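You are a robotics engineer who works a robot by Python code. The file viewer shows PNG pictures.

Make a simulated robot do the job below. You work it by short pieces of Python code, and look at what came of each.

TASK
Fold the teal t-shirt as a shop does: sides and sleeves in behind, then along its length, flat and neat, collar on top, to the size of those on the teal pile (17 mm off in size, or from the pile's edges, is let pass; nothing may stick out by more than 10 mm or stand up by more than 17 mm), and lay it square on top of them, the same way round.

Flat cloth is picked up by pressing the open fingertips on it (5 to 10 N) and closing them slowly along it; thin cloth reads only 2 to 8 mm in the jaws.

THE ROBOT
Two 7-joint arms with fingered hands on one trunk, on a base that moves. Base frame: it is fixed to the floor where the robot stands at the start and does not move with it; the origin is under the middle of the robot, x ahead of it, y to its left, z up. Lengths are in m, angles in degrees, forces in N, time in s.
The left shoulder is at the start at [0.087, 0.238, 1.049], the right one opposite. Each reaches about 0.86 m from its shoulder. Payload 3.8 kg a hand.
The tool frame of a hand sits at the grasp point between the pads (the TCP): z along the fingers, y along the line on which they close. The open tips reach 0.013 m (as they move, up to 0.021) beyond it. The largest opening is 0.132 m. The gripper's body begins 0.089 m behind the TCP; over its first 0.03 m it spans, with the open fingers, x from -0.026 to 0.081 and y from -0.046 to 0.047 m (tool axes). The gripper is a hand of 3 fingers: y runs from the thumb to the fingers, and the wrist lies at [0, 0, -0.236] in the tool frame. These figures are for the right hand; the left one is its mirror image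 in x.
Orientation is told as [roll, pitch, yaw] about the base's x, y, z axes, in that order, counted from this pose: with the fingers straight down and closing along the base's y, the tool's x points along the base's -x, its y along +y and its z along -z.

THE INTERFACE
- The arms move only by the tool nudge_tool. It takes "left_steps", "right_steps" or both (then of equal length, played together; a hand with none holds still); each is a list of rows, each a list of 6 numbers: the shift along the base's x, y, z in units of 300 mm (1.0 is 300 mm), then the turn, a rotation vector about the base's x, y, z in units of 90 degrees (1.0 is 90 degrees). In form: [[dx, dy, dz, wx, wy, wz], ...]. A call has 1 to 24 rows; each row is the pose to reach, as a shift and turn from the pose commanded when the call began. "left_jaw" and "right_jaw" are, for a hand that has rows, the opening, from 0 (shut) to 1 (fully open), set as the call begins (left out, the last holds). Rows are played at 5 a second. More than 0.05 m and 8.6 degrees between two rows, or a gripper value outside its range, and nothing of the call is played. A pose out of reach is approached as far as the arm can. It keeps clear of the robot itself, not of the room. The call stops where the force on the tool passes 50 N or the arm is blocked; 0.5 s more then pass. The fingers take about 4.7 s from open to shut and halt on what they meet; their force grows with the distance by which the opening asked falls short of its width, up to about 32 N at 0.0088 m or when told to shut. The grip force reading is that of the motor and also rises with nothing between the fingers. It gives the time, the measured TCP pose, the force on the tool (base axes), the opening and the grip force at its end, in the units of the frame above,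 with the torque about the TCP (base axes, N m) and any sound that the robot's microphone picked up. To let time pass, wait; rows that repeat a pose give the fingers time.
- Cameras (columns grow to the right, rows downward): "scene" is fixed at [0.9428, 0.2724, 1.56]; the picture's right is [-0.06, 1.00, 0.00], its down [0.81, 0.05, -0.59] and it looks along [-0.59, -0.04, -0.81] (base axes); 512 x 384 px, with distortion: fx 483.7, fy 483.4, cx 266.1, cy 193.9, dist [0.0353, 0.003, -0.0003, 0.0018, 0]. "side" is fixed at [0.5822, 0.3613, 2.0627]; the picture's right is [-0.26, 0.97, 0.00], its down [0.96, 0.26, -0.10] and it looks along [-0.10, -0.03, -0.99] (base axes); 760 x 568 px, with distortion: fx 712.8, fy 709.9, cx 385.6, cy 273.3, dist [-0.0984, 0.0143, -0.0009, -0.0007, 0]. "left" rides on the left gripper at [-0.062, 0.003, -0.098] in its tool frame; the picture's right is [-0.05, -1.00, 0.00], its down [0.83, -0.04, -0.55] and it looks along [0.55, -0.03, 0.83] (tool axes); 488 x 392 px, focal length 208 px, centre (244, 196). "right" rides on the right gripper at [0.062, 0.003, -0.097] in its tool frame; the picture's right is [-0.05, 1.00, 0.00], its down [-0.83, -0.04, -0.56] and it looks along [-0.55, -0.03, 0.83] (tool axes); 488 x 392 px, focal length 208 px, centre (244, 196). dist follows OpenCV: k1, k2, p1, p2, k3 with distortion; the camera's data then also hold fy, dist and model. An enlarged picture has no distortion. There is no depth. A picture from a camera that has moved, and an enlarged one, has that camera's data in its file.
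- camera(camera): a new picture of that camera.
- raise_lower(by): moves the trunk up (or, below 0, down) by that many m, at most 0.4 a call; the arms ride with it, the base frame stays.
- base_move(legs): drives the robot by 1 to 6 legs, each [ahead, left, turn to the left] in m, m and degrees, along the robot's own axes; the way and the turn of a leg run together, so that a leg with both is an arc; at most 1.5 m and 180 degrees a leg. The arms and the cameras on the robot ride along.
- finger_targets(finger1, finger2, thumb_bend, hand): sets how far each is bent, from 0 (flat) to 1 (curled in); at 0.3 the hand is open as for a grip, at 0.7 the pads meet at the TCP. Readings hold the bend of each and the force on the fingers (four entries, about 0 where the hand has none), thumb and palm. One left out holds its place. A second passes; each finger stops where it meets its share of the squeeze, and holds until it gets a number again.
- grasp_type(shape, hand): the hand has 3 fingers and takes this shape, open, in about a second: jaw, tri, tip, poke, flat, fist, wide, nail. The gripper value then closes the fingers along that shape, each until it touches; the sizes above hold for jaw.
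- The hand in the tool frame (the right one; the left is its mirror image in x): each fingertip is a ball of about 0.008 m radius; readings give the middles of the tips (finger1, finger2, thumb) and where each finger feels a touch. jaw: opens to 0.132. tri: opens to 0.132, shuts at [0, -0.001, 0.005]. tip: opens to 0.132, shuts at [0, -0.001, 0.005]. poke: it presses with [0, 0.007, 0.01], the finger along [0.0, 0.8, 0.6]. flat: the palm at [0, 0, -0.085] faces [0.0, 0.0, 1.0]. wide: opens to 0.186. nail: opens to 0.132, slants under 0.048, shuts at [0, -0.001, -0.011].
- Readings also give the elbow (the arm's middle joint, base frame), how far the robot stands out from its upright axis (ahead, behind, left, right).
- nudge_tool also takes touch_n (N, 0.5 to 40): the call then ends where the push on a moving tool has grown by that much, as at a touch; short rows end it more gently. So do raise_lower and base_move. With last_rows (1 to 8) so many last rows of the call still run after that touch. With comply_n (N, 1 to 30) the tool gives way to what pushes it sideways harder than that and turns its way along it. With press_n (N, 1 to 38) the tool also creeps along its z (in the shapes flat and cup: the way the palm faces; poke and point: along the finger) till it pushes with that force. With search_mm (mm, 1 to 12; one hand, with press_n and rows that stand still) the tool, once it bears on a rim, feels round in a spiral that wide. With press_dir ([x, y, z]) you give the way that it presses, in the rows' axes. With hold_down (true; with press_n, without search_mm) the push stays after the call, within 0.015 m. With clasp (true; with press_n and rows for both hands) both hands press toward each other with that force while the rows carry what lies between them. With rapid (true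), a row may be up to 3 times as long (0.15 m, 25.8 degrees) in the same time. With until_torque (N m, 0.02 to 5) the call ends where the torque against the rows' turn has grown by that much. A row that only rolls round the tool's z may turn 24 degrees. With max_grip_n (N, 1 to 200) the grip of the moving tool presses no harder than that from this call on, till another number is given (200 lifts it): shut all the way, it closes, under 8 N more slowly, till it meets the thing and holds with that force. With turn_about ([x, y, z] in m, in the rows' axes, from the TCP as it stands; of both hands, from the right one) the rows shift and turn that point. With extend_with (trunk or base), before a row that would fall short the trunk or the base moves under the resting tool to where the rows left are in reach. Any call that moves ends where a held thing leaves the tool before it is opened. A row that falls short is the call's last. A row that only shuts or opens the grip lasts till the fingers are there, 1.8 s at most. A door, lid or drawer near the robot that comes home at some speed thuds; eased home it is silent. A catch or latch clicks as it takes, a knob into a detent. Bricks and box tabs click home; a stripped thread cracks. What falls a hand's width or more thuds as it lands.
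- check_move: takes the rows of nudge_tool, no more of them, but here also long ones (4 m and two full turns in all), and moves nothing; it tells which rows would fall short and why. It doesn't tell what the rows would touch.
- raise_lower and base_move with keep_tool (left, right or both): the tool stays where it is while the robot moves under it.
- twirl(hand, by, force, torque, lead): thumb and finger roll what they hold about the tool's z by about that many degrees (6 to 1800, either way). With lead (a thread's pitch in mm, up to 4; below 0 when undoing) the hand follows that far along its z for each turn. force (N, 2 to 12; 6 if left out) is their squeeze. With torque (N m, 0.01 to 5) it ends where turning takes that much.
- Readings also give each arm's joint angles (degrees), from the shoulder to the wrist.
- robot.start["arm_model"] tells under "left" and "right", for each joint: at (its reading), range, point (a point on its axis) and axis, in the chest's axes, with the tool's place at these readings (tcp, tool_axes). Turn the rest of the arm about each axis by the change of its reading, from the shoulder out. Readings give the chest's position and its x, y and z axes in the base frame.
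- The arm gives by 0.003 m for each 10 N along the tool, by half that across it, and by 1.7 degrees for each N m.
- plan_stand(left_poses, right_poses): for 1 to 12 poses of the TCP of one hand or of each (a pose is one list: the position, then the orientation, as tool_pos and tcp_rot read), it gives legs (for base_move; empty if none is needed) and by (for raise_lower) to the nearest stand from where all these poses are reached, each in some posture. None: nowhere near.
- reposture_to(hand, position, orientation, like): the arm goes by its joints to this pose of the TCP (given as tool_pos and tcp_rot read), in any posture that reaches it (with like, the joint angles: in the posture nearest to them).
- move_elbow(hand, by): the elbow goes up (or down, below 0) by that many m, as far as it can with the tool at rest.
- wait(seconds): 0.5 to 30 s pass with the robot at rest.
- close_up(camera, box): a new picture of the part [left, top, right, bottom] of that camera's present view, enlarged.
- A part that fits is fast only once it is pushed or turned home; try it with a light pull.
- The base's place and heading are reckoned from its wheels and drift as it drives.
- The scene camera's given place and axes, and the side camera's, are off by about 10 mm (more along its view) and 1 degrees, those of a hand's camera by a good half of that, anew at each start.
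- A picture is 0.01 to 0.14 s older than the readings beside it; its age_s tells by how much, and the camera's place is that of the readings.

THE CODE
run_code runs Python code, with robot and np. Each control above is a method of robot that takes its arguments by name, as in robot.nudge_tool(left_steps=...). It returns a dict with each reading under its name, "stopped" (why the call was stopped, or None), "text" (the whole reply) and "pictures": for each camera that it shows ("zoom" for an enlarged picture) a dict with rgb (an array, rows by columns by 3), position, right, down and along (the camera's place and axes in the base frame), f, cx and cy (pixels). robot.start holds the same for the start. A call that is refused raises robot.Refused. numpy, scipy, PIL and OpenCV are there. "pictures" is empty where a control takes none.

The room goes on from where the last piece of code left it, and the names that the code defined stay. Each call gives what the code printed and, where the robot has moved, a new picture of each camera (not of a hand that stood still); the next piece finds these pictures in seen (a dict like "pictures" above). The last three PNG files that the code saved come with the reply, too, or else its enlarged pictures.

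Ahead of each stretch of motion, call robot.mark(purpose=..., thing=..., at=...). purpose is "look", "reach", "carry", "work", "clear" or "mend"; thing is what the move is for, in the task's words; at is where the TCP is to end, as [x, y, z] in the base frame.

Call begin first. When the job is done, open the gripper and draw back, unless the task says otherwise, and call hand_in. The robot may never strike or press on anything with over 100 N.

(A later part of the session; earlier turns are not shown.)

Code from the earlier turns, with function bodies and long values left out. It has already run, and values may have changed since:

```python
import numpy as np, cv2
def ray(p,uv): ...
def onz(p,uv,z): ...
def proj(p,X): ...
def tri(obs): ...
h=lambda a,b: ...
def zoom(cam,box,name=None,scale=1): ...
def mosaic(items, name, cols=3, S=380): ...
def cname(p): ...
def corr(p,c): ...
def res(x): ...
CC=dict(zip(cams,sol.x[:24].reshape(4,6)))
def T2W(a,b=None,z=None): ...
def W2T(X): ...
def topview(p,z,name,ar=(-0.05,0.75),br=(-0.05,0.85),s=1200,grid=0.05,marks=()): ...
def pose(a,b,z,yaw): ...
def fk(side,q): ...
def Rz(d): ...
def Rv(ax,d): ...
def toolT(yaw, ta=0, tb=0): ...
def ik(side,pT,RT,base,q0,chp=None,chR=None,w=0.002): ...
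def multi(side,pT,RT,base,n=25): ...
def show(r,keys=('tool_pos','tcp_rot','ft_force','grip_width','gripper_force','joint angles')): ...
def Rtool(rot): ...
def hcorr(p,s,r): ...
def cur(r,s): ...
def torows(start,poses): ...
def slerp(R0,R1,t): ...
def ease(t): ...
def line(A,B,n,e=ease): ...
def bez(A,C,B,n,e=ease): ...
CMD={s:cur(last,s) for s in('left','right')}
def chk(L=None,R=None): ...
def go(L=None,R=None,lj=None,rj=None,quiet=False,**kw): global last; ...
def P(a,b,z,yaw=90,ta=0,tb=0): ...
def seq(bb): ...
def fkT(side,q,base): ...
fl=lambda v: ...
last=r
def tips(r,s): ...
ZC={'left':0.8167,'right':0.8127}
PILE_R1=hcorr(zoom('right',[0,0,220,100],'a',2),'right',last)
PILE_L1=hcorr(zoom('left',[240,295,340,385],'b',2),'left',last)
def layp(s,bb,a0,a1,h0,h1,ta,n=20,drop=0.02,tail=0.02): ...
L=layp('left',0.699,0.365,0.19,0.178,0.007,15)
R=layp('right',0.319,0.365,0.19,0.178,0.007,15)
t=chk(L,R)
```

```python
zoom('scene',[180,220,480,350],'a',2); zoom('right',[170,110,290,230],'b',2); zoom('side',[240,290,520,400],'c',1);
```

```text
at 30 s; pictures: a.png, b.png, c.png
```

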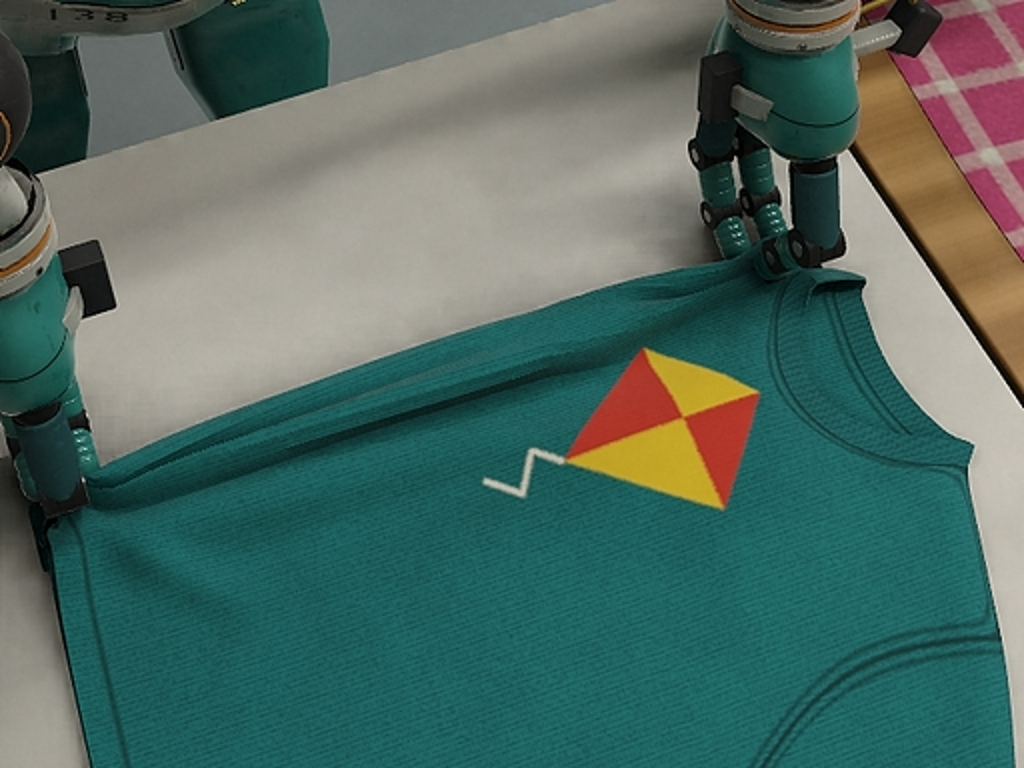

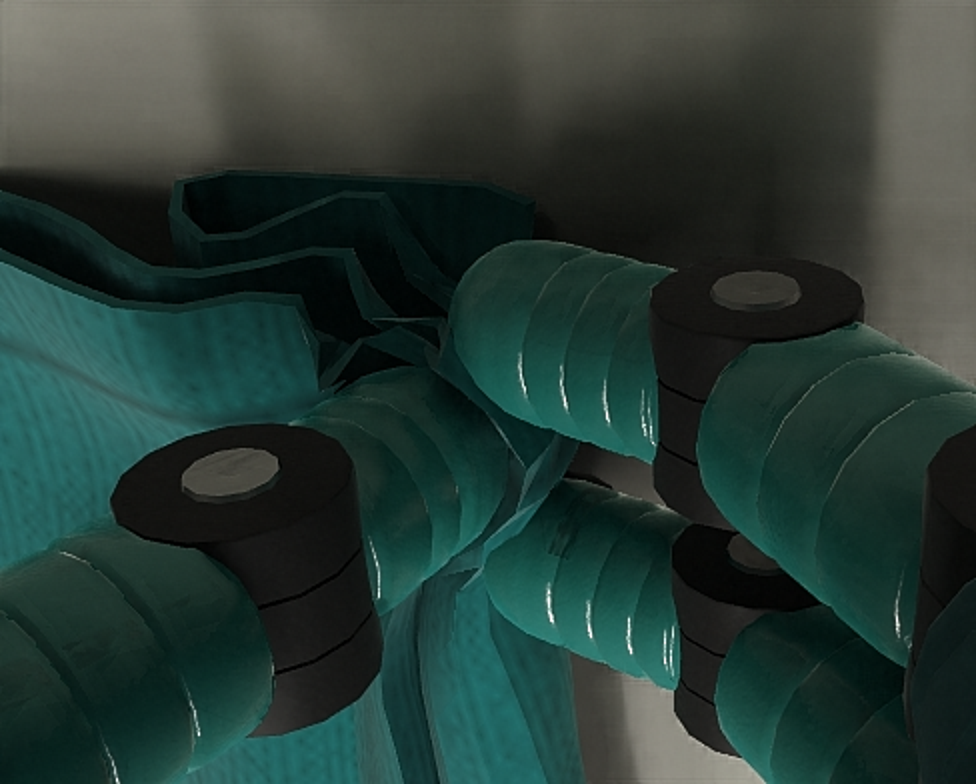

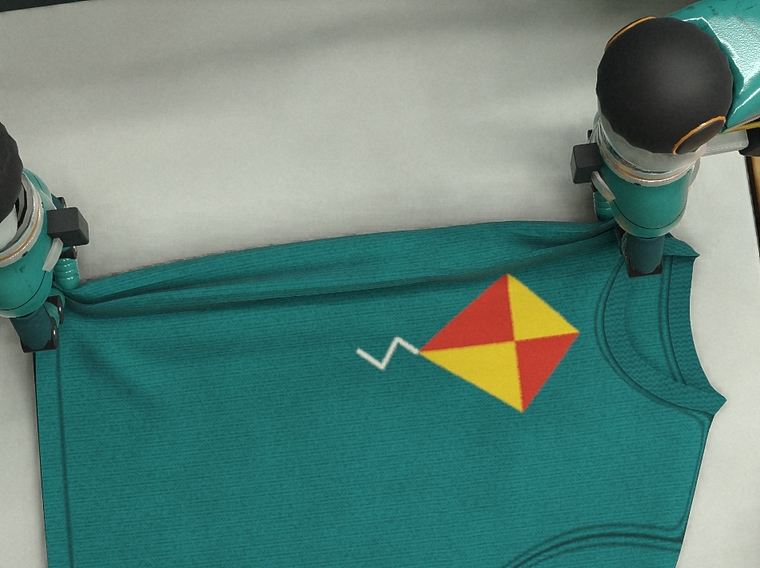

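```python
def rel(s,bb,a0,da,ta0,ta1,h0=0.007):
    A=P(a0,bb,ZC[s]+h0,90,ta0); B=P(a0+da,bb,ZC[s]+h0+0.005,90,ta1)
    out=[A]+line(A,B,8,e=lambda t:t)
    return out,B
L,BL=rel('left',0.699,0.19,-0.016,15,6); R,BR=rel('right',0.319,0.19,-0.016,15,6)
L+=bez(BL,(0.165,0.70,0.91),P(0.36,0.70,0.90),13); R+=bez(BR,(0.165,0.32,0.91),P(0.36,0.32,0.90),13)
t=chk(L,R); print(t)
if t.startswith('every'):
    robot.mark(purpose='clear',thing='teal t-shirt, near fold',at=fl(T2W(*L[-1][0])))
    r=go(L,R,lj=0.30,rj=0.30)
    zoom('scene',[170,200,500,384],'a',2)
    _=topview(corr(zoom('side',[220,270,540,530]),CC['side']),0.806,'top',ar=(0.1,0.6),br=(0.25,0.8),s=1800,grid=0.025)
```

```text
every row is in reach
left fingertips at the last pose, as now bent (base frame): [[0.642, 0.564, 0.892], [0.652, 0.542, 0.892], [0.662, 0.559, 0.893]]
right fingertips at the last pose, as now bent (base frame): [[0.802, 0.191, 0.892], [0.792, 0.213, 0.893], [0.808, 0.207, 0.894]]
t 35.3 stopped: None
  left T [0.36   0.7008 0.8963] tcp_rot=[0.3, 0.0, 112.9] ft_force=[-0.4, -1.9, -1.1] grip_width=0.0403 gripper_force=0.1 joint angles=[101.6, 67.8, -53.9, 91.7, -88.7, 102.9, 47.2]
  right T [0.3601 0.3192 0.8967] tcp_rot=[0.1, 0.1, 112.6] ft_force=[-0.9, -0.5, 0.7] grip_width=0.0391 gripper_force=0.1 joint angles=[115.7, 56.8, -70.2, 89.7, 96.5, -95.8, -120.0]
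at 35 s; pictures: scene, right, left, side, a.png, top.png
```

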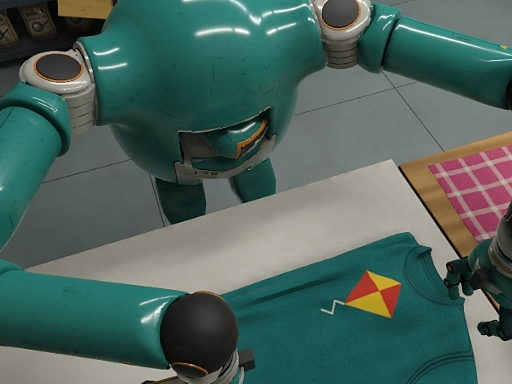

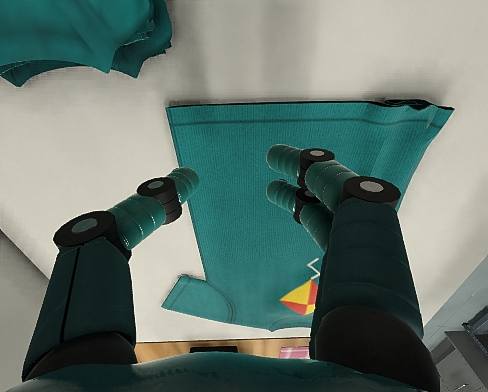

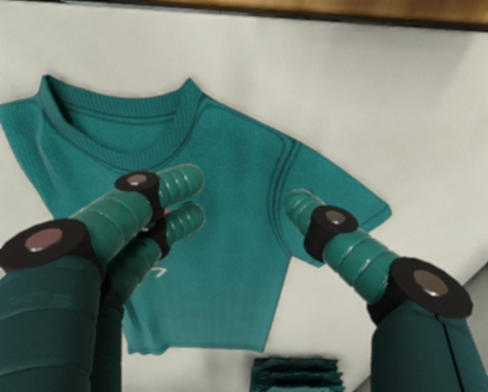

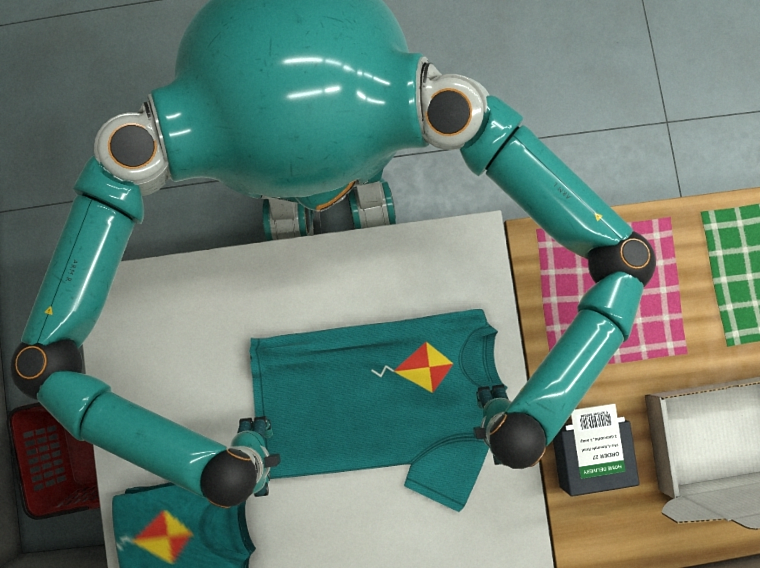

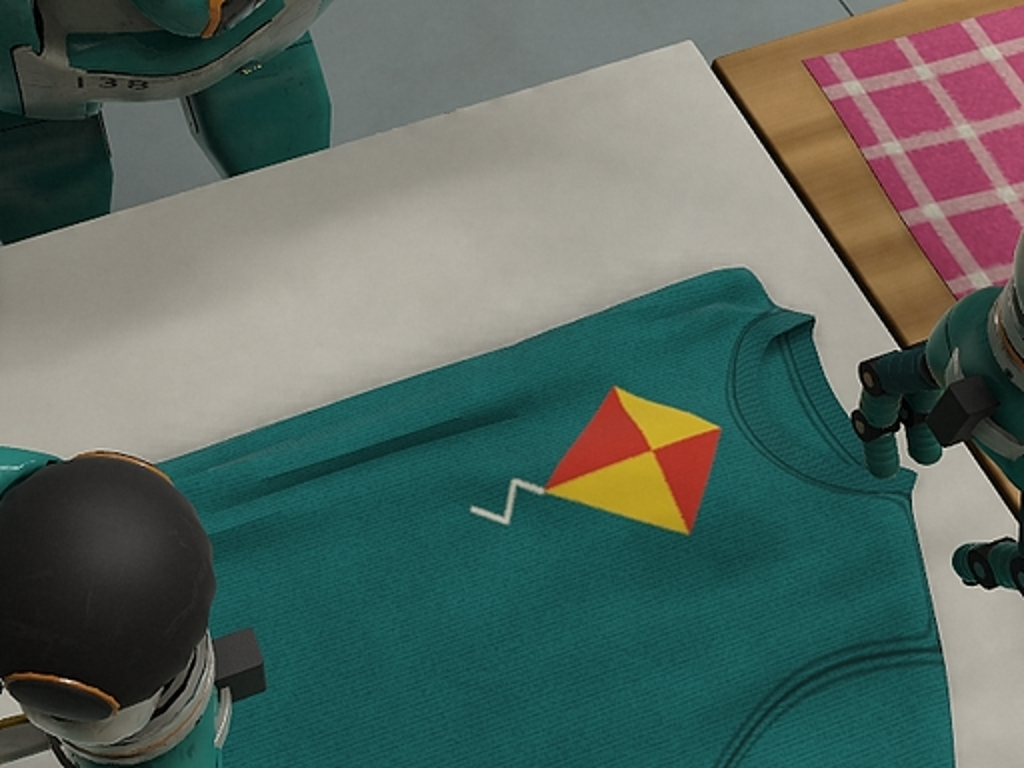

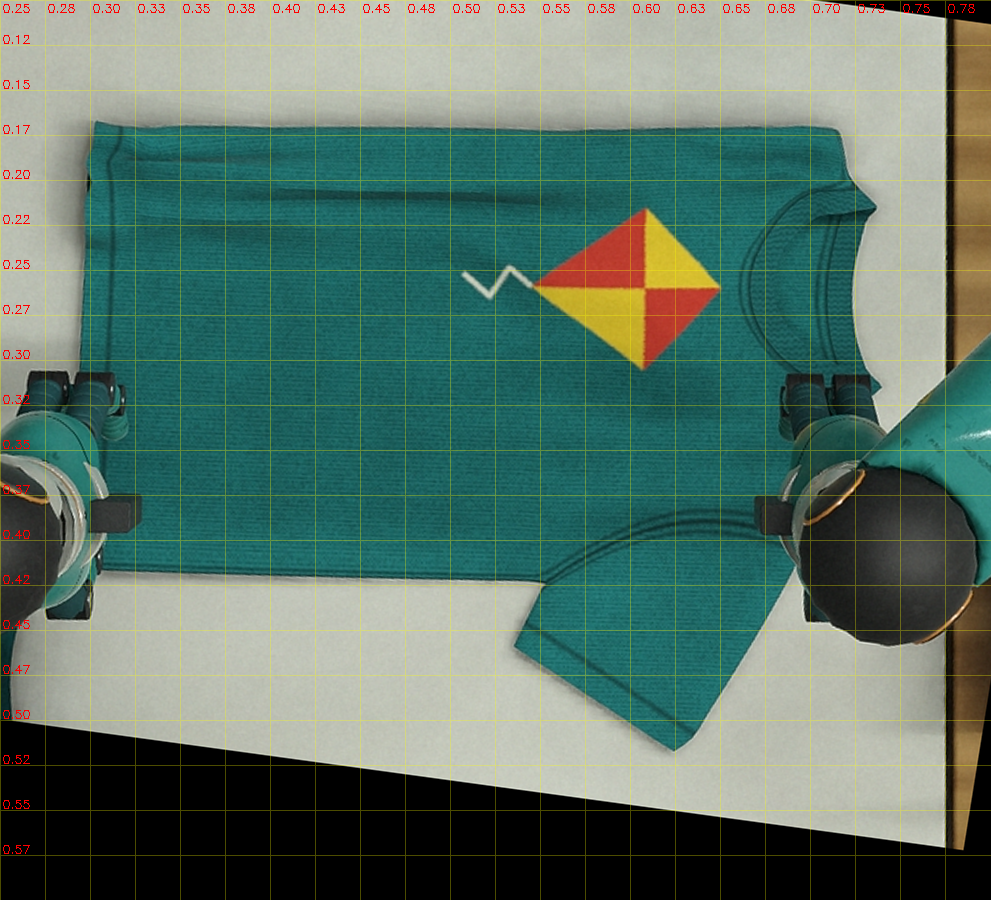

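```python
_=topview(hcorr(zoom('left',[0,50,400,370]),'left',last),0.806,'tl',ar=(0.1,0.55),br=(0.45,0.8),s=2000,grid=0.025)
_=topview(hcorr(zoom('right',[140,70,480,340]),'right',last),0.802,'tr',ar=(0.1,0.55),br=(0.25,0.6),s=2000,grid=0.025)
print('pile collar pts',W2T(tri([(PILE_R1,h(305,338)),(PILE_L1,h(663,304))])[0]),W2T(tri([(PILE_R1,h(724,295)),(PILE_L1,h(273,302))])[0]))
print('lowest',W2T(tri([(PILE_R1,h(411,341)),(PILE_L1,h(632,134))])[0]))
print('far corner top',[W2T(onz(PILE_L1,h(802,382),z))[0] for z in (0.855,0.86,0.865)],'far hem',[W2T(onz(PILE_L1,h(804,320),z))[0] for z in (0.84,0.845,0.85)])
print('far fold corner',[W2T(onz(PILE_L1,h(665,665),z))[0] for z in (0.855,0.86)])
print('R near corner',[W2T(onz(PILE_R1,h(858,125),z))[0] for z in (0.855,0.86,0.865)],'R far',[W2T(onz(PILE_R1,h(30,205),z))[0] for z in (0.855,0.86,0.865)])
```

```text
pile collar pts [0.5354 0.261  0.8511] [0.4353 0.2579 0.8527]
lowest [0.5369 0.2641 0.8093]
far corner top [array([0.5822, 0.2261, 0.855 ]), array([0.5772, 0.2382, 0.86  ]), array([0.5723, 0.2503, 0.865 ])] far hem [array([0.5875, 0.2268, 0.84  ]), array([0.5828, 0.238 , 0.845 ]), array([0.578 , 0.2493, 0.85  ])]
far fold corner [array([0.5926, 0.0215, 0.855 ]), array([0.5874, 0.0382, 0.86  ])]
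R near corner [array([0.3976, 0.2299, 0.855 ]), array([0.3968, 0.2305, 0.86  ]), array([0.396, 0.231, 0.865])] R far [array([0.5747, 0.2339, 0.855 ]), array([0.5702, 0.2344, 0.86  ]), array([0.5658, 0.2349, 0.865 ])]
at 35 s; pictures: tl.png, tr.png
```

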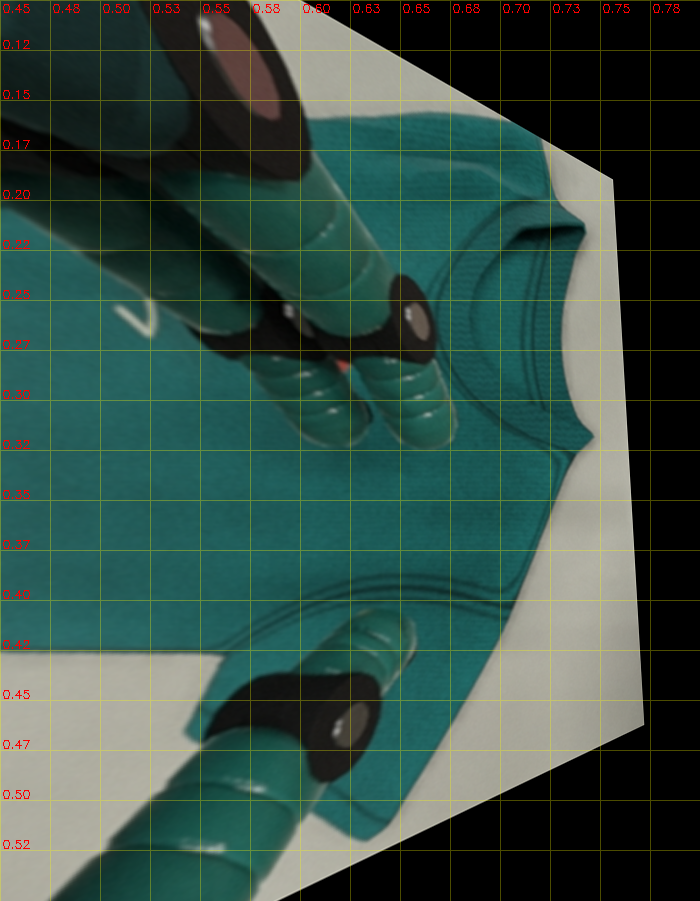

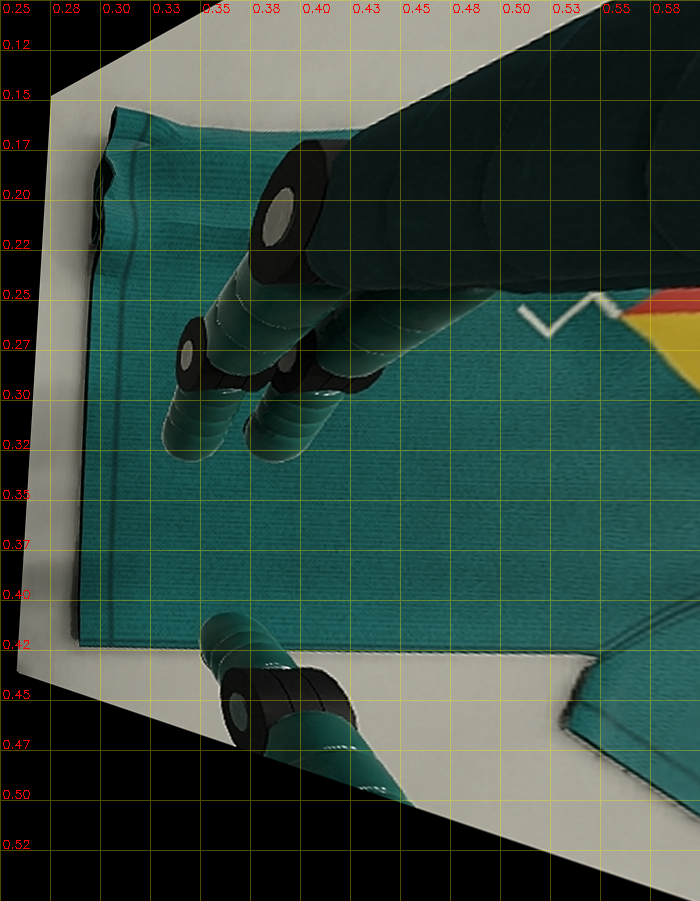

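```python
robot.mark(purpose='reach',thing='teal t-shirt, far side fold line',at=fl(T2W(0.352,0.698,0.817)))
r=go(line(CMD['left'],P(0.352,0.698,ZC['left']+0.006),6),line(CMD['right'],P(0.346,0.315,ZC['right']+0.006),6),quiet=True)
r=go([CMD['left']]*5,[CMD['right']]*5,press_n=7)
```

```text
t 38.4 stopped: None
  left T [0.3514 0.6984 0.8167] tcp_rot=[0.3, 0.0, 112.9] ft_force=[-0.5, -1.1, 7.7] grip_width=0.0399 gripper_force=0.0 joint angles=[93.3, 67.3, -56.0, 95.4, -93.8, 94.8, 48.6]
  right T [0.3451 0.3145 0.812 ] tcp_rot=[0.0, 0.1, 112.6] ft_force=[-0.8, -0.8, 7.0] grip_width=0.0403 gripper_force=0.1 joint angles=[107.8, 57.4, -73.6, 95.4, 90.6, -87.4, -117.3]
at 38 s; pictures: scene, right, left, side
```

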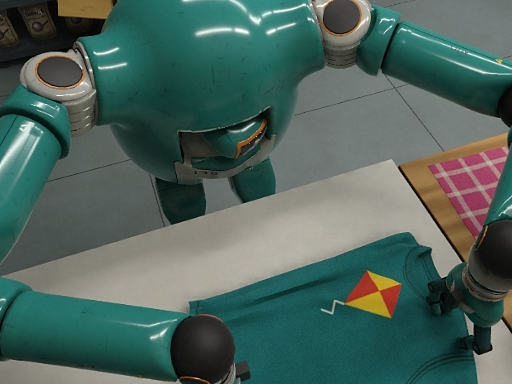

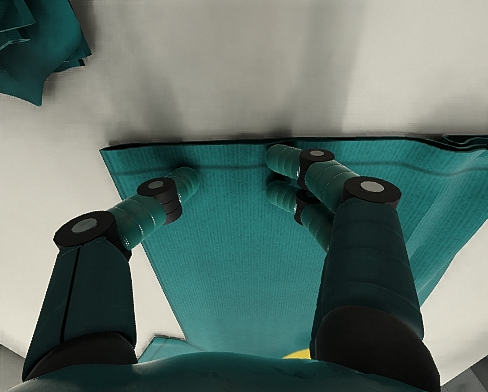

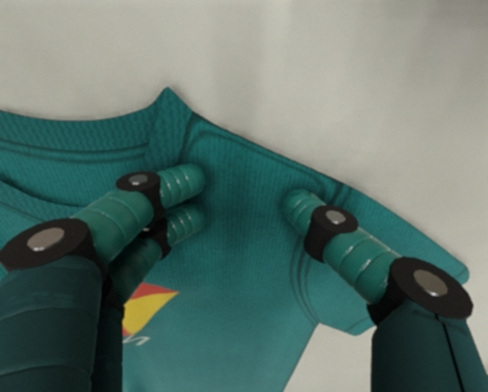

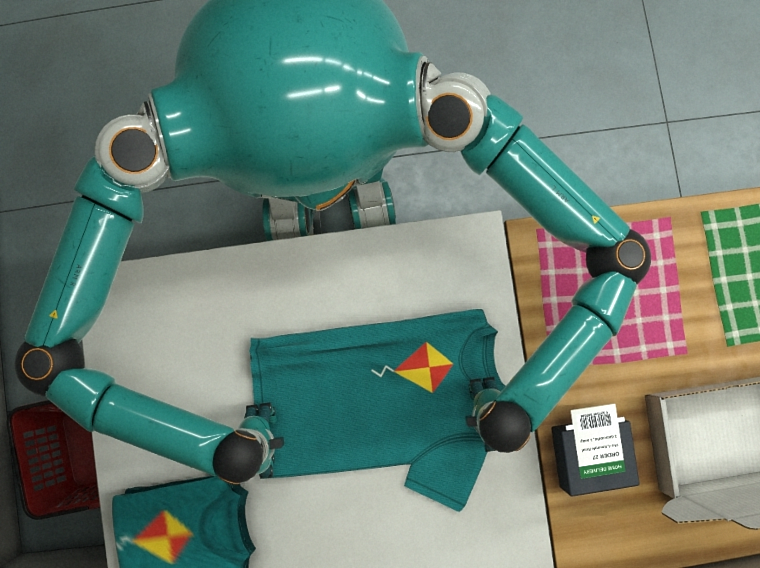

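```python
def shift(s,d,n,hold=0):
    A=CMD[s]; B=(A[0]+np.array(d),A[1]); return line(A,B,n,e=lambda t:t)+[B]*hold
robot.mark(purpose='work',thing='teal t-shirt, pinch the far fold line',at=fl(T2W(0.333,0.698,0.817)))
r=go(shift('left',(-0.019,0,0),7,3),shift('right',(-0.019,0,0),7,3),lj=0,rj=0,press_n=7)
zoom('left',[100,50,400,320],'left',2); zoom('right',[100,50,400,320],'right',2);
```

```text
t 40.9 stopped: None
  left T [0.3328 0.6985 0.8171] tcp_rot=[-0.1, 0.0, 112.9] ft_force=[-1.1, -2.7, 6.5] grip_width=0.0 gripper_force=32.1 joint angles=[91.9, 69.6, -55.3, 100.7, -93.3, 94.3, 51.4]
  right T [0.3264 0.3151 0.8126] tcp_rot=[-0.2, 0.0, 112.7] ft_force=[-1.2, 0.1, 5.5] grip_width=0.0 gripper_force=31.7 joint angles=[107.2, 59.2, -73.1, 100.6, 90.4, -87.3, -114.1]
at 41 s; pictures: scene, right, left, side, left.png, right.png
```

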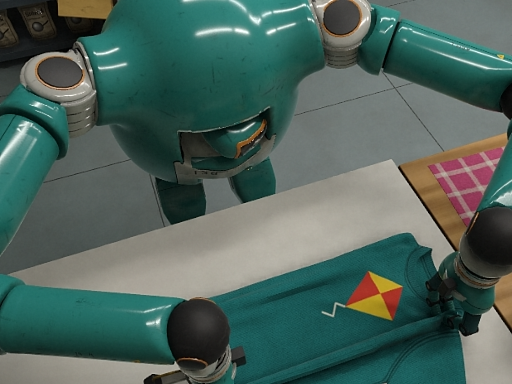

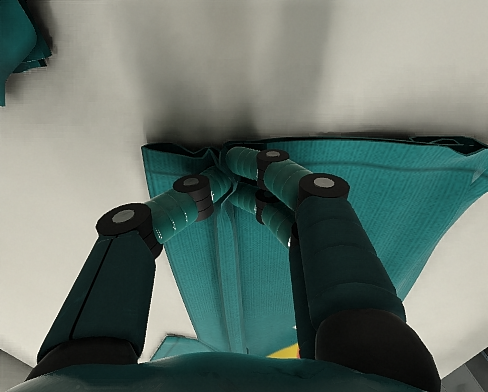

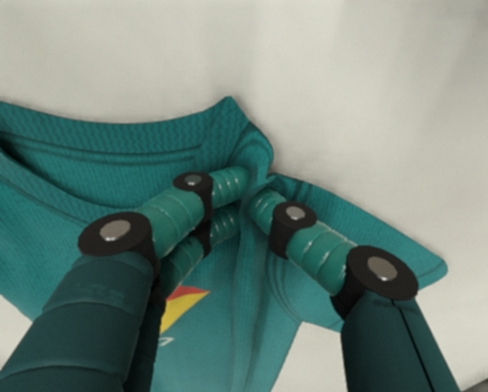

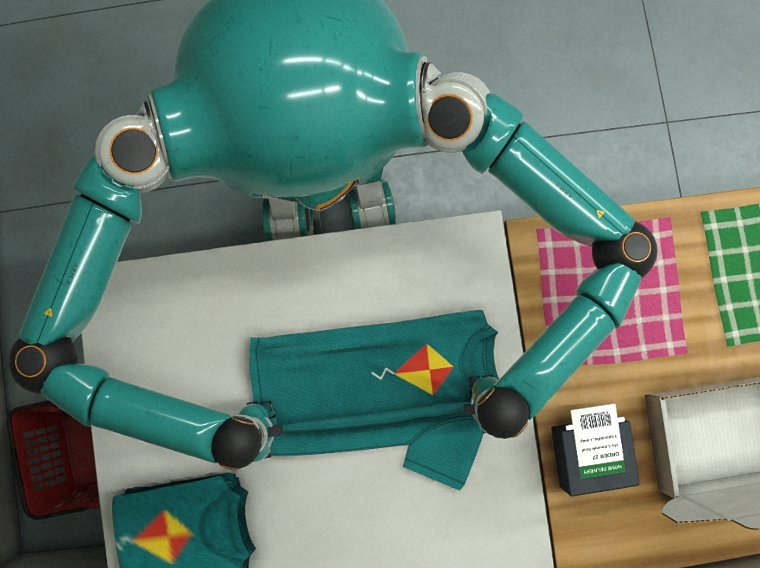

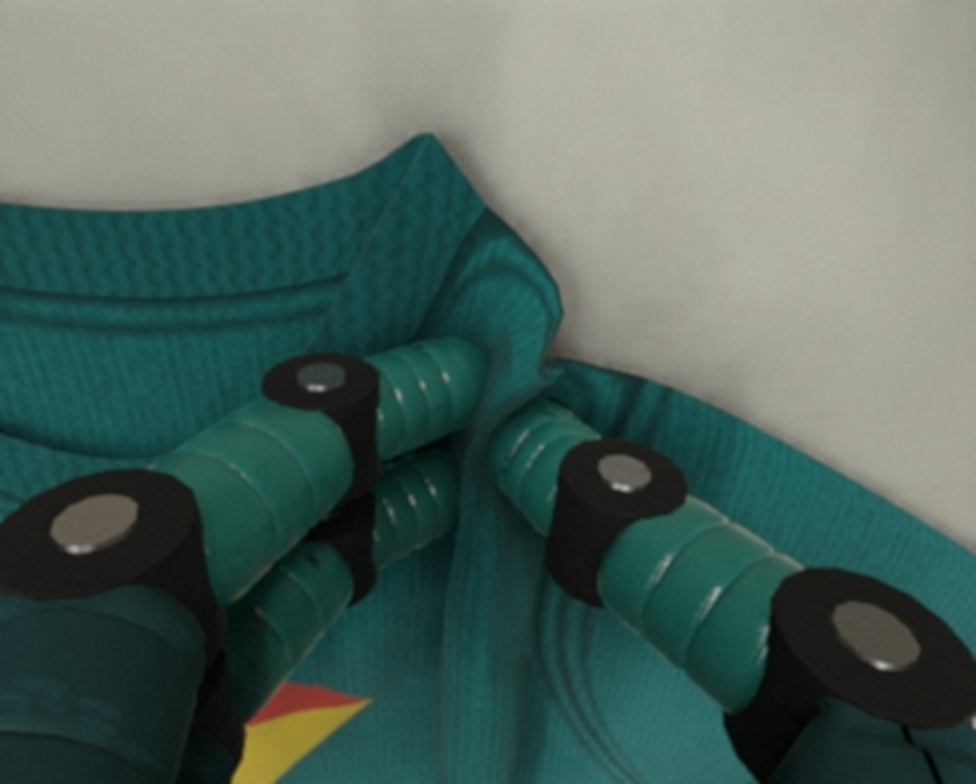

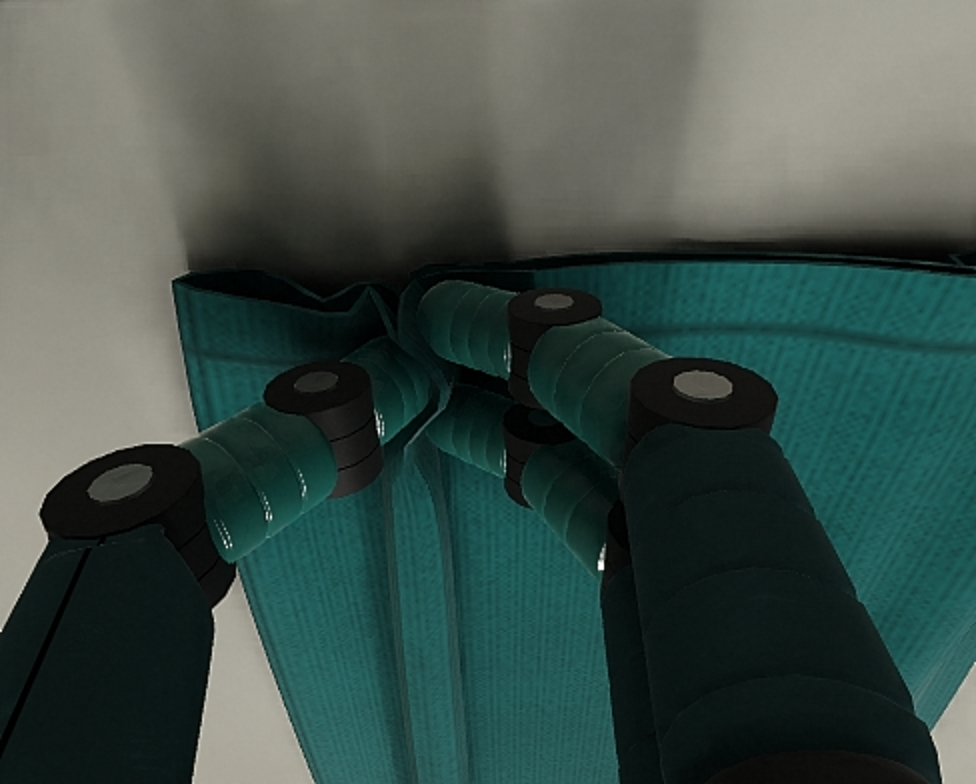

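```python
robot.mark(purpose='work',thing='teal t-shirt, far side and sleeve in behind',at=fl(T2W(0.185,0.699,0.975)))
L=line(CMD['left'],P(0.293,0.699,ZC['left']+0.07),6); R=line(CMD['right'],P(0.287,0.314,ZC['right']+0.07),6)
r=go(L,R)
zoom('left',[100,50,400,320],'left',2); zoom('right',[100,50,400,320],'right',2);
```

```text
t 42.9 stopped: None
  left T [0.2928 0.6989 0.8827] tcp_rot=[0.1, -0.1, 112.9] ft_force=[0.2, -2.8, -1.4] grip_width=0.0 gripper_force=31.4 joint angles=[95.6, 75.4, -50.6, 109.6, -85.5, 100.5, 57.0]
  right T [0.2874 0.3139 0.8802] tcp_rot=[0.1, -0.1, 112.7] ft_force=[-1.3, 0.8, 0.4] grip_width=0.0 gripper_force=32.2 joint angles=[111.9, 63.8, -68.2, 109.1, 97.4, -93.6, -108.3]
at 43 s; pictures: scene, right, left, side, left.png, right.png
```

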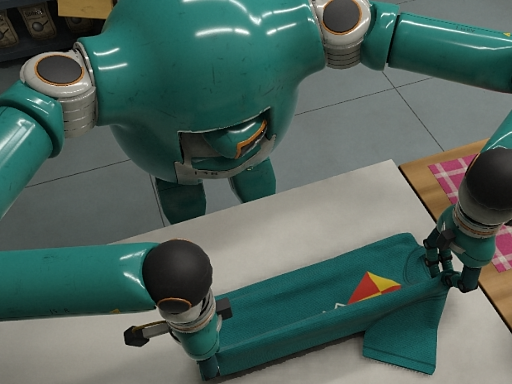

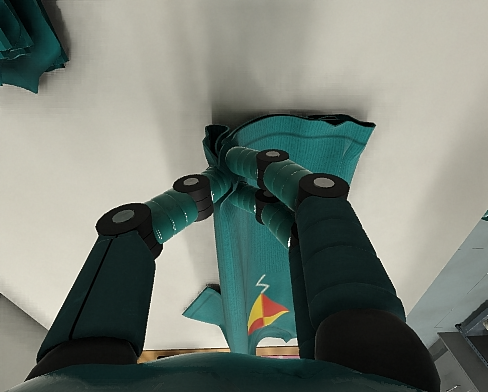

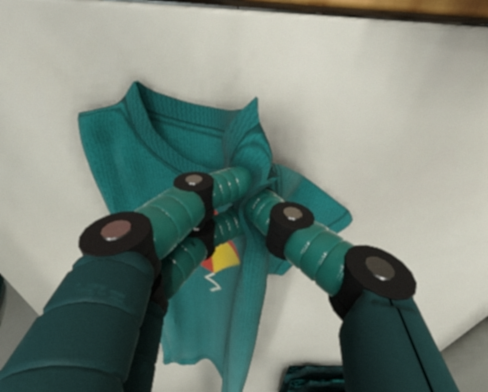

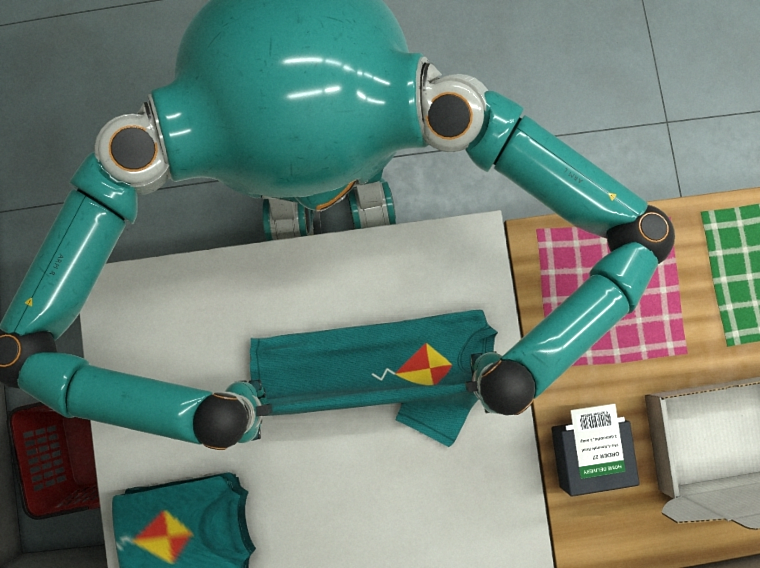

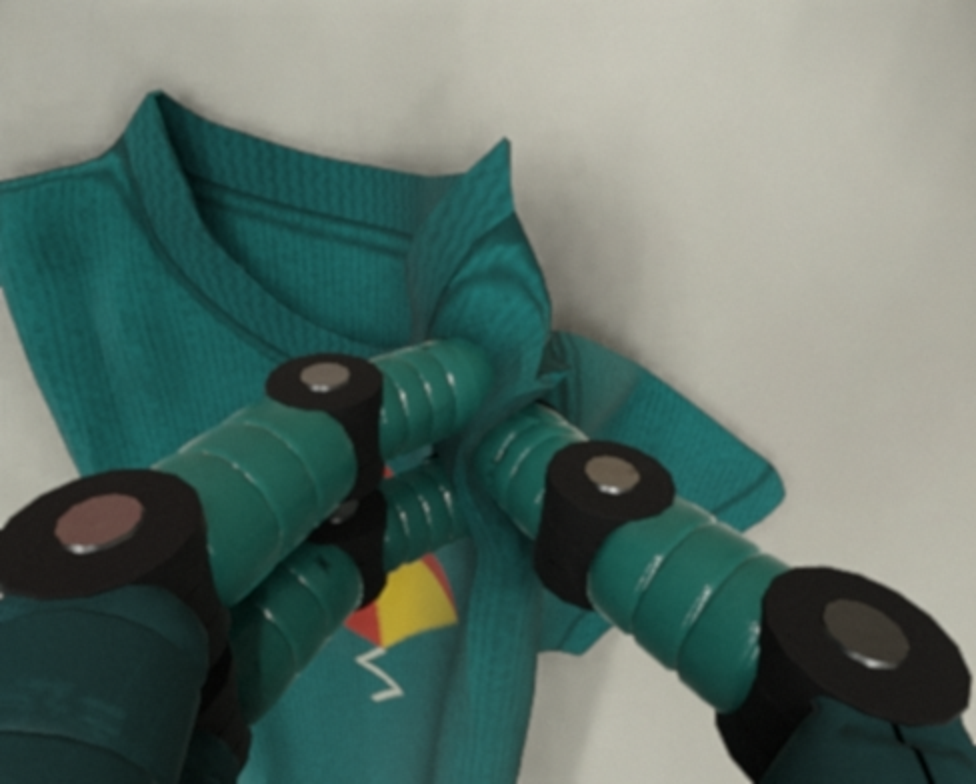

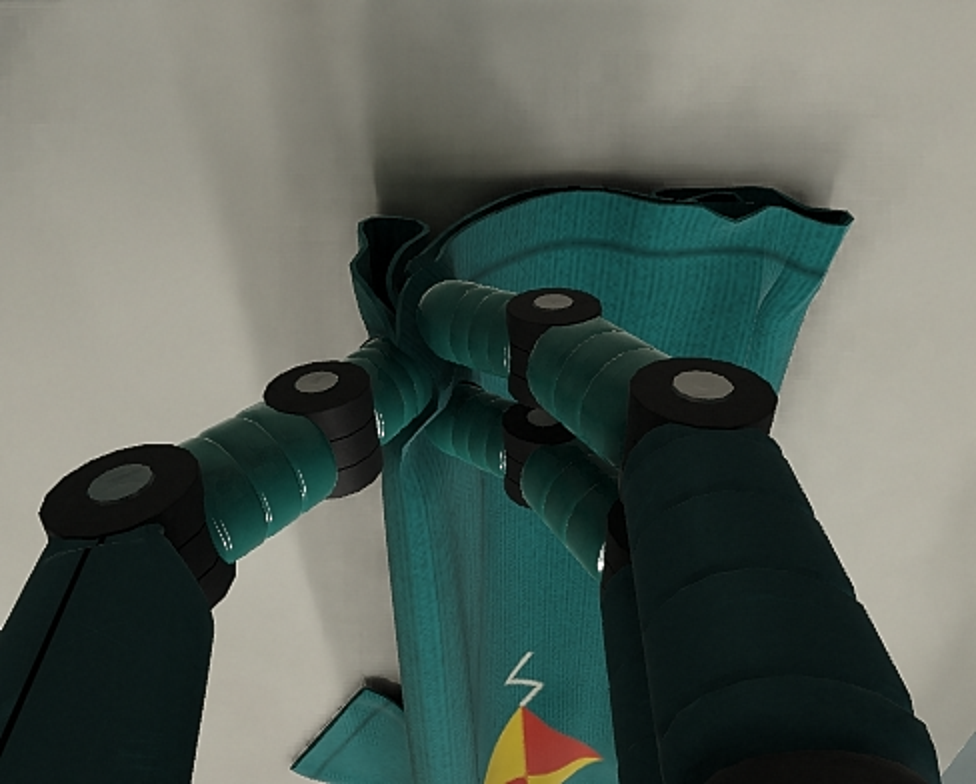

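```python
L=bez(CMD['left'],(0.250,0.699,ZC['left']+0.125),P(0.190,0.699,ZC['left']+0.160),10); R=bez(CMD['right'],(0.246,0.314,ZC['right']+0.125),P(0.186,0.314,ZC['right']+0.160),10)
t=chk(L,R); print(t)
if t.startswith('every'):
    r=go(L,R)
    zoom('scene',[170,130,480,370],'a',2); zoom('left',[100,50,400,320],'left',2); zoom('right',[100,50,400,320],'right',2);
```

```text
every row is in reach
left fingertips at the last pose, as now bent (base frame): [[0.489, 0.498, 0.968], [0.499, 0.476, 0.969], [0.505, 0.492, 0.969]]
right fingertips at the last pose, as now bent (base frame): [[0.644, 0.118, 0.965], [0.635, 0.14, 0.965], [0.652, 0.134, 0.966]]
t 45.5 stopped: None
  left T [0.1906 0.6992 0.9727] tcp_rot=[0.1, -0.2, 112.8] ft_force=[0.2, -3.2, -1.3] grip_width=0.0 gripper_force=32.0 joint angles=[101.6, 86.0, -41.3, 126.1, -67.2, 106.5, 69.6]
  right T [0.187  0.3132 0.9697] tcp_rot=[0.0, -0.2, 112.6] ft_force=[-1.4, 1.4, 0.5] grip_width=0.0 gripper_force=32.0 joint angles=[121.7, 70.6, -61.5, 125.4, 113.3, -98.6, -93.7]
at 46 s; pictures: scene, right, left, side, a.png, left.png, right.png
```

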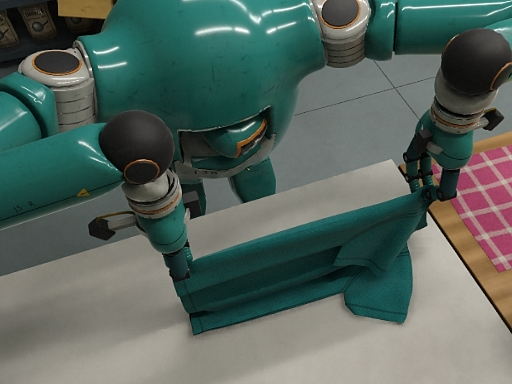

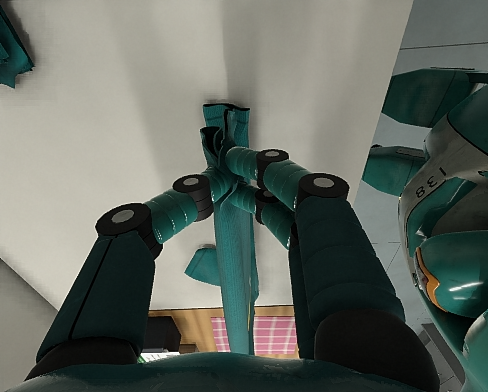

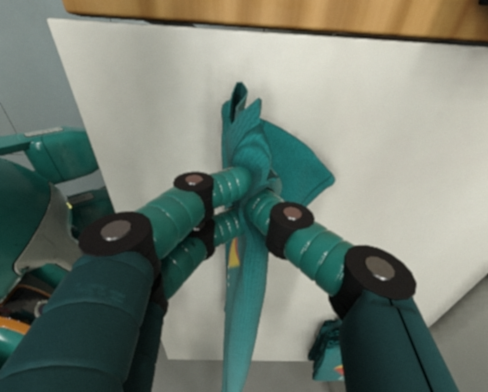

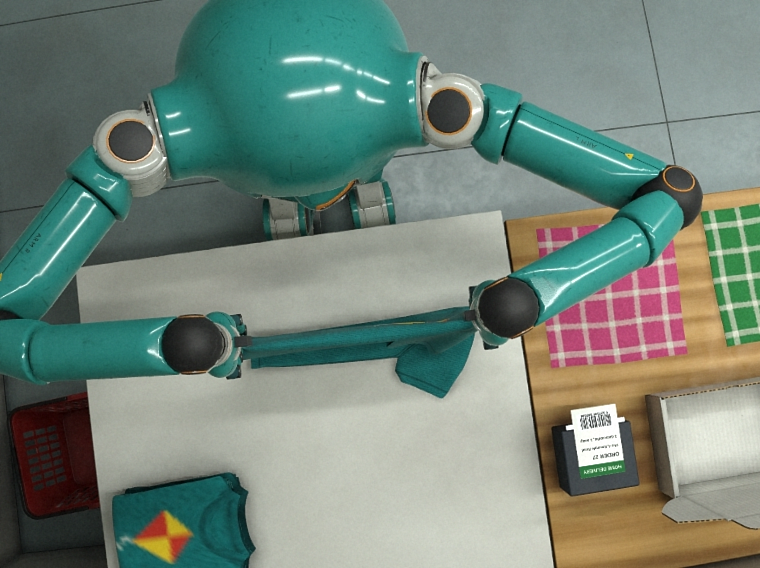

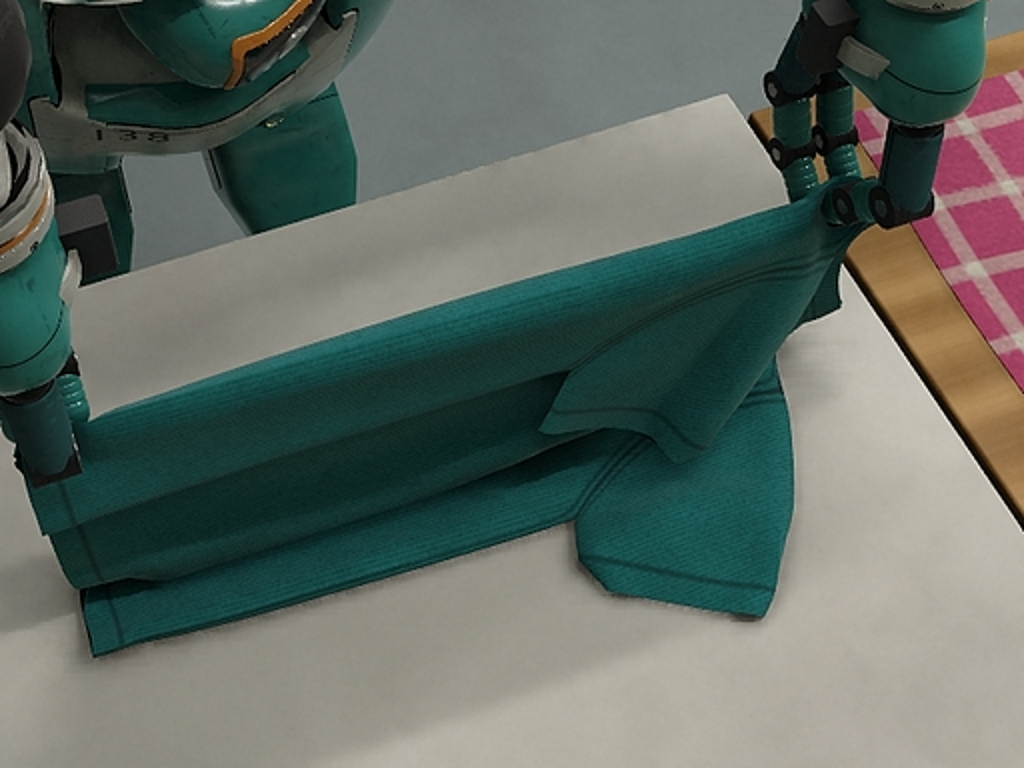

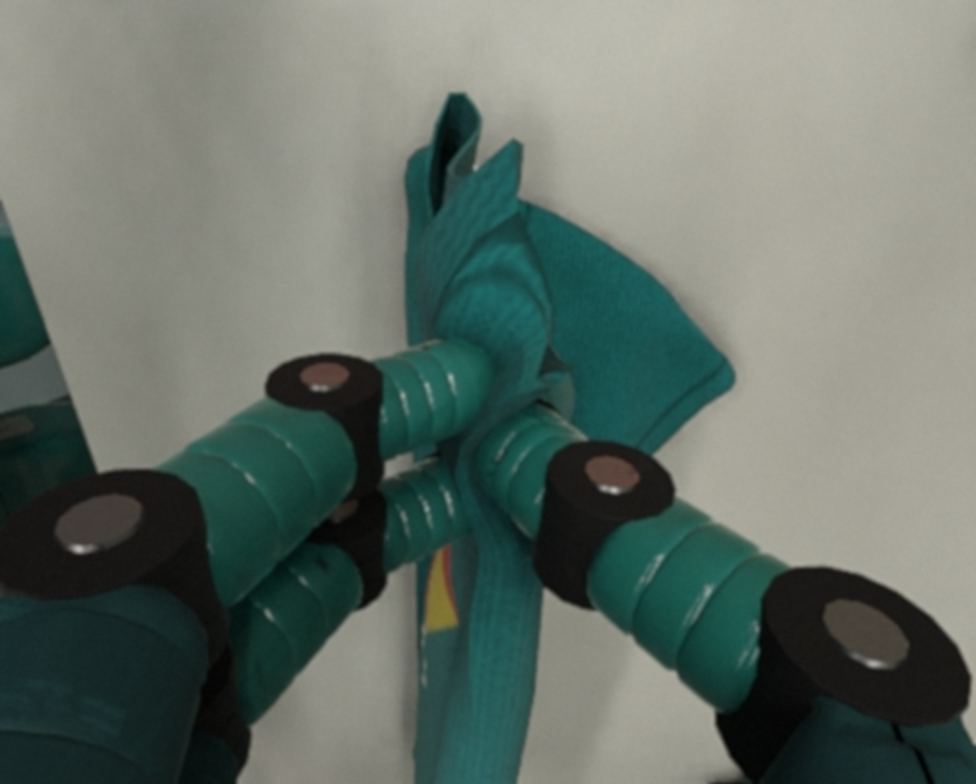

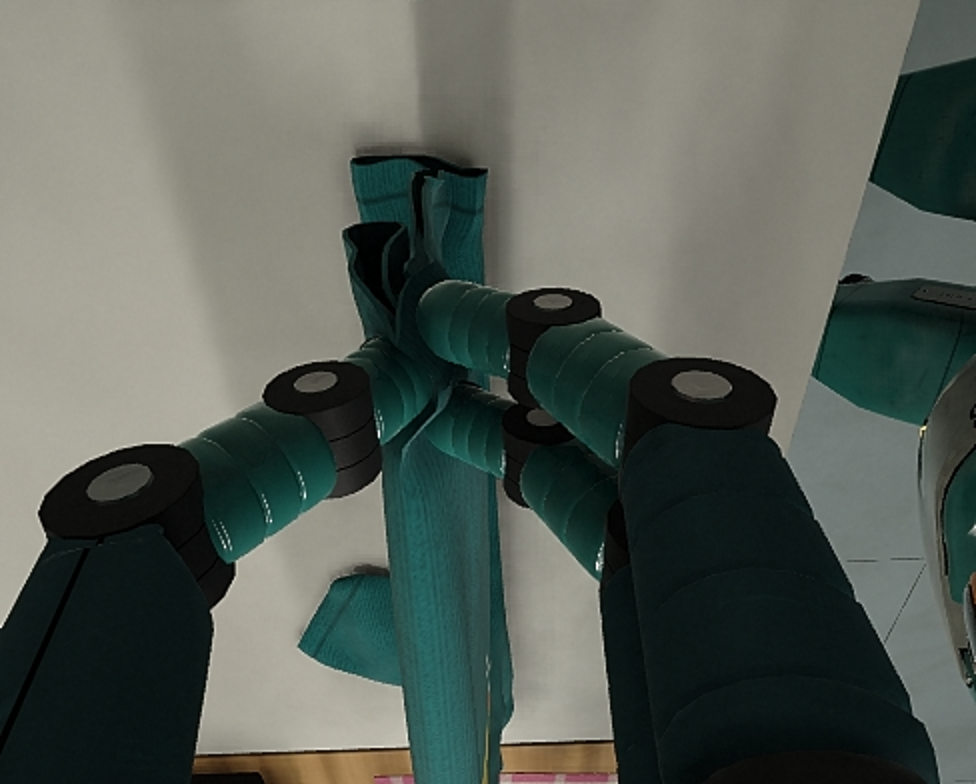

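```python
ps=corr(zoom('scene',[170,130,480,370]),CC['scene'])
print('tip1',W2T(onz(ps,h(765,617),0.805)),'flap1',W2T(onz(ps,[h(93,657),h(575,520)],0.805)))
for z in(0.81,0.82,0.83,0.84): print('tip2',W2T(onz(ps,h(683,462),z)))
def layp2(s,bb,K,ta,n=18):
    K=np.array(K); d=np.r_[0,np.cumsum(np.linalg.norm(np.diff(K,axis=0),axis=1))]; out=[]
    for i in range(1,n+1):
        t=ease(i/n); out.append(P(np.interp(t*d[-1],d,K[:,0]),bb,ZC[s]+np.interp(t*d[-1],d,K[:,1]),90,ta*t))
    return out
L=layp2('left',0.699,[(0.190,0.158),(0.194,0.146),(0.265,0.088),(0.326,0.018),(0.338,0.008)],-12)
R=layp2('right',0.314,[(0.186,0.158),(0.190,0.146),(0.262,0.088),(0.323,0.018),(0.335,0.008)],-12)
t=chk(L,R); print(t)
```

```text
tip1 [[0.318  0.6242 0.805 ]] flap1 [[0.2208 0.2985 0.805 ]
 [0.2366 0.5568 0.805 ]]
tip2 [[0.228  0.6238 0.81  ]]
tip2 [[0.2319 0.6199 0.82  ]]
tip2 [[0.2359 0.6159 0.83  ]]
tip2 [[0.2398 0.612  0.84  ]]
every row is in reach
left fingertips at the last pose, as now bent (base frame): [[0.624, 0.555, 0.817], [0.635, 0.533, 0.817], [0.641, 0.549, 0.815]]
right fingertips at the last pose, as now bent (base frame): [[0.78, 0.175, 0.814], [0.772, 0.198, 0.814], [0.788, 0.192, 0.812]]
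at 47 s; pictures: scene, side, 102_zoom.png
```

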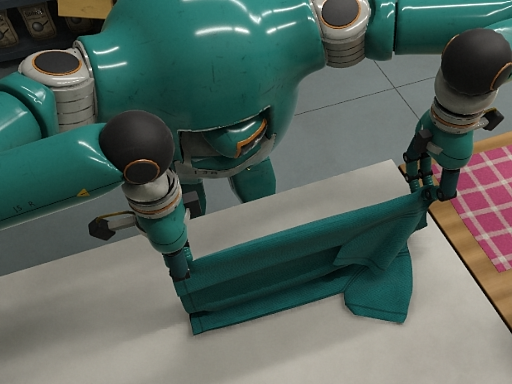

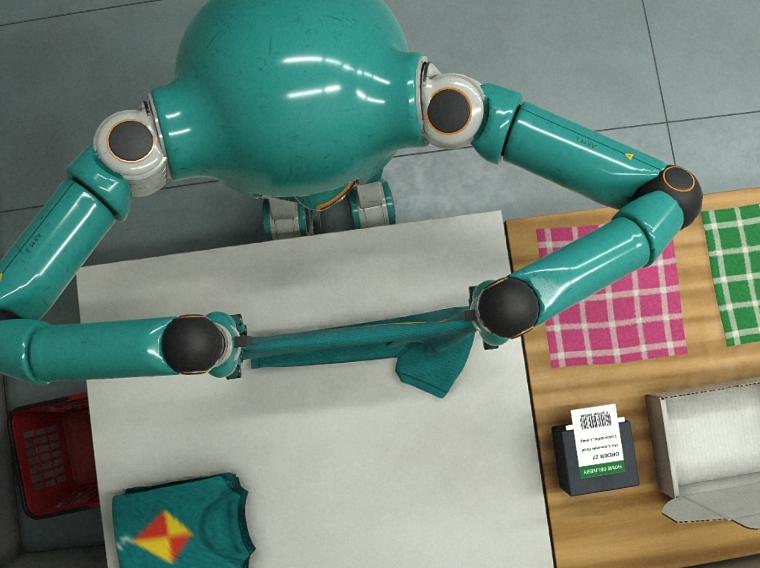

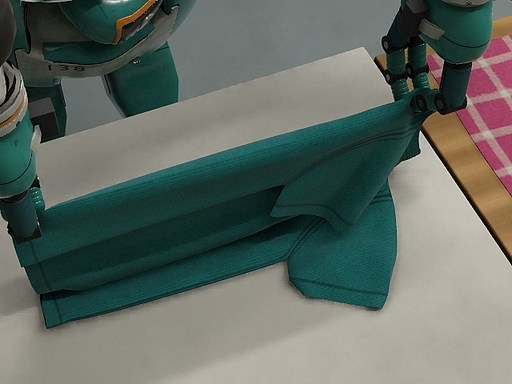

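```python
pr=hcorr(zoom('right',[100,50,400,320]),'right',last)
print(W2T(onz(pr,[h(352,157),h(487,170),h(425,175),h(300,647)],0.803)))
zoom('right',[185,85,275,165],'a',2); zoom('scene',[165,270,255,345],'b',2); zoom('scene',[320,220,430,330],'c',2);
```

```text
[[0.2273 0.2949 0.803 ]
 [0.1704 0.3036 0.803 ]
 [0.1972 0.3039 0.803 ]
 [0.32   0.6192 0.803 ]]
at 47 s; pictures: a.png, b.png, c.png
```

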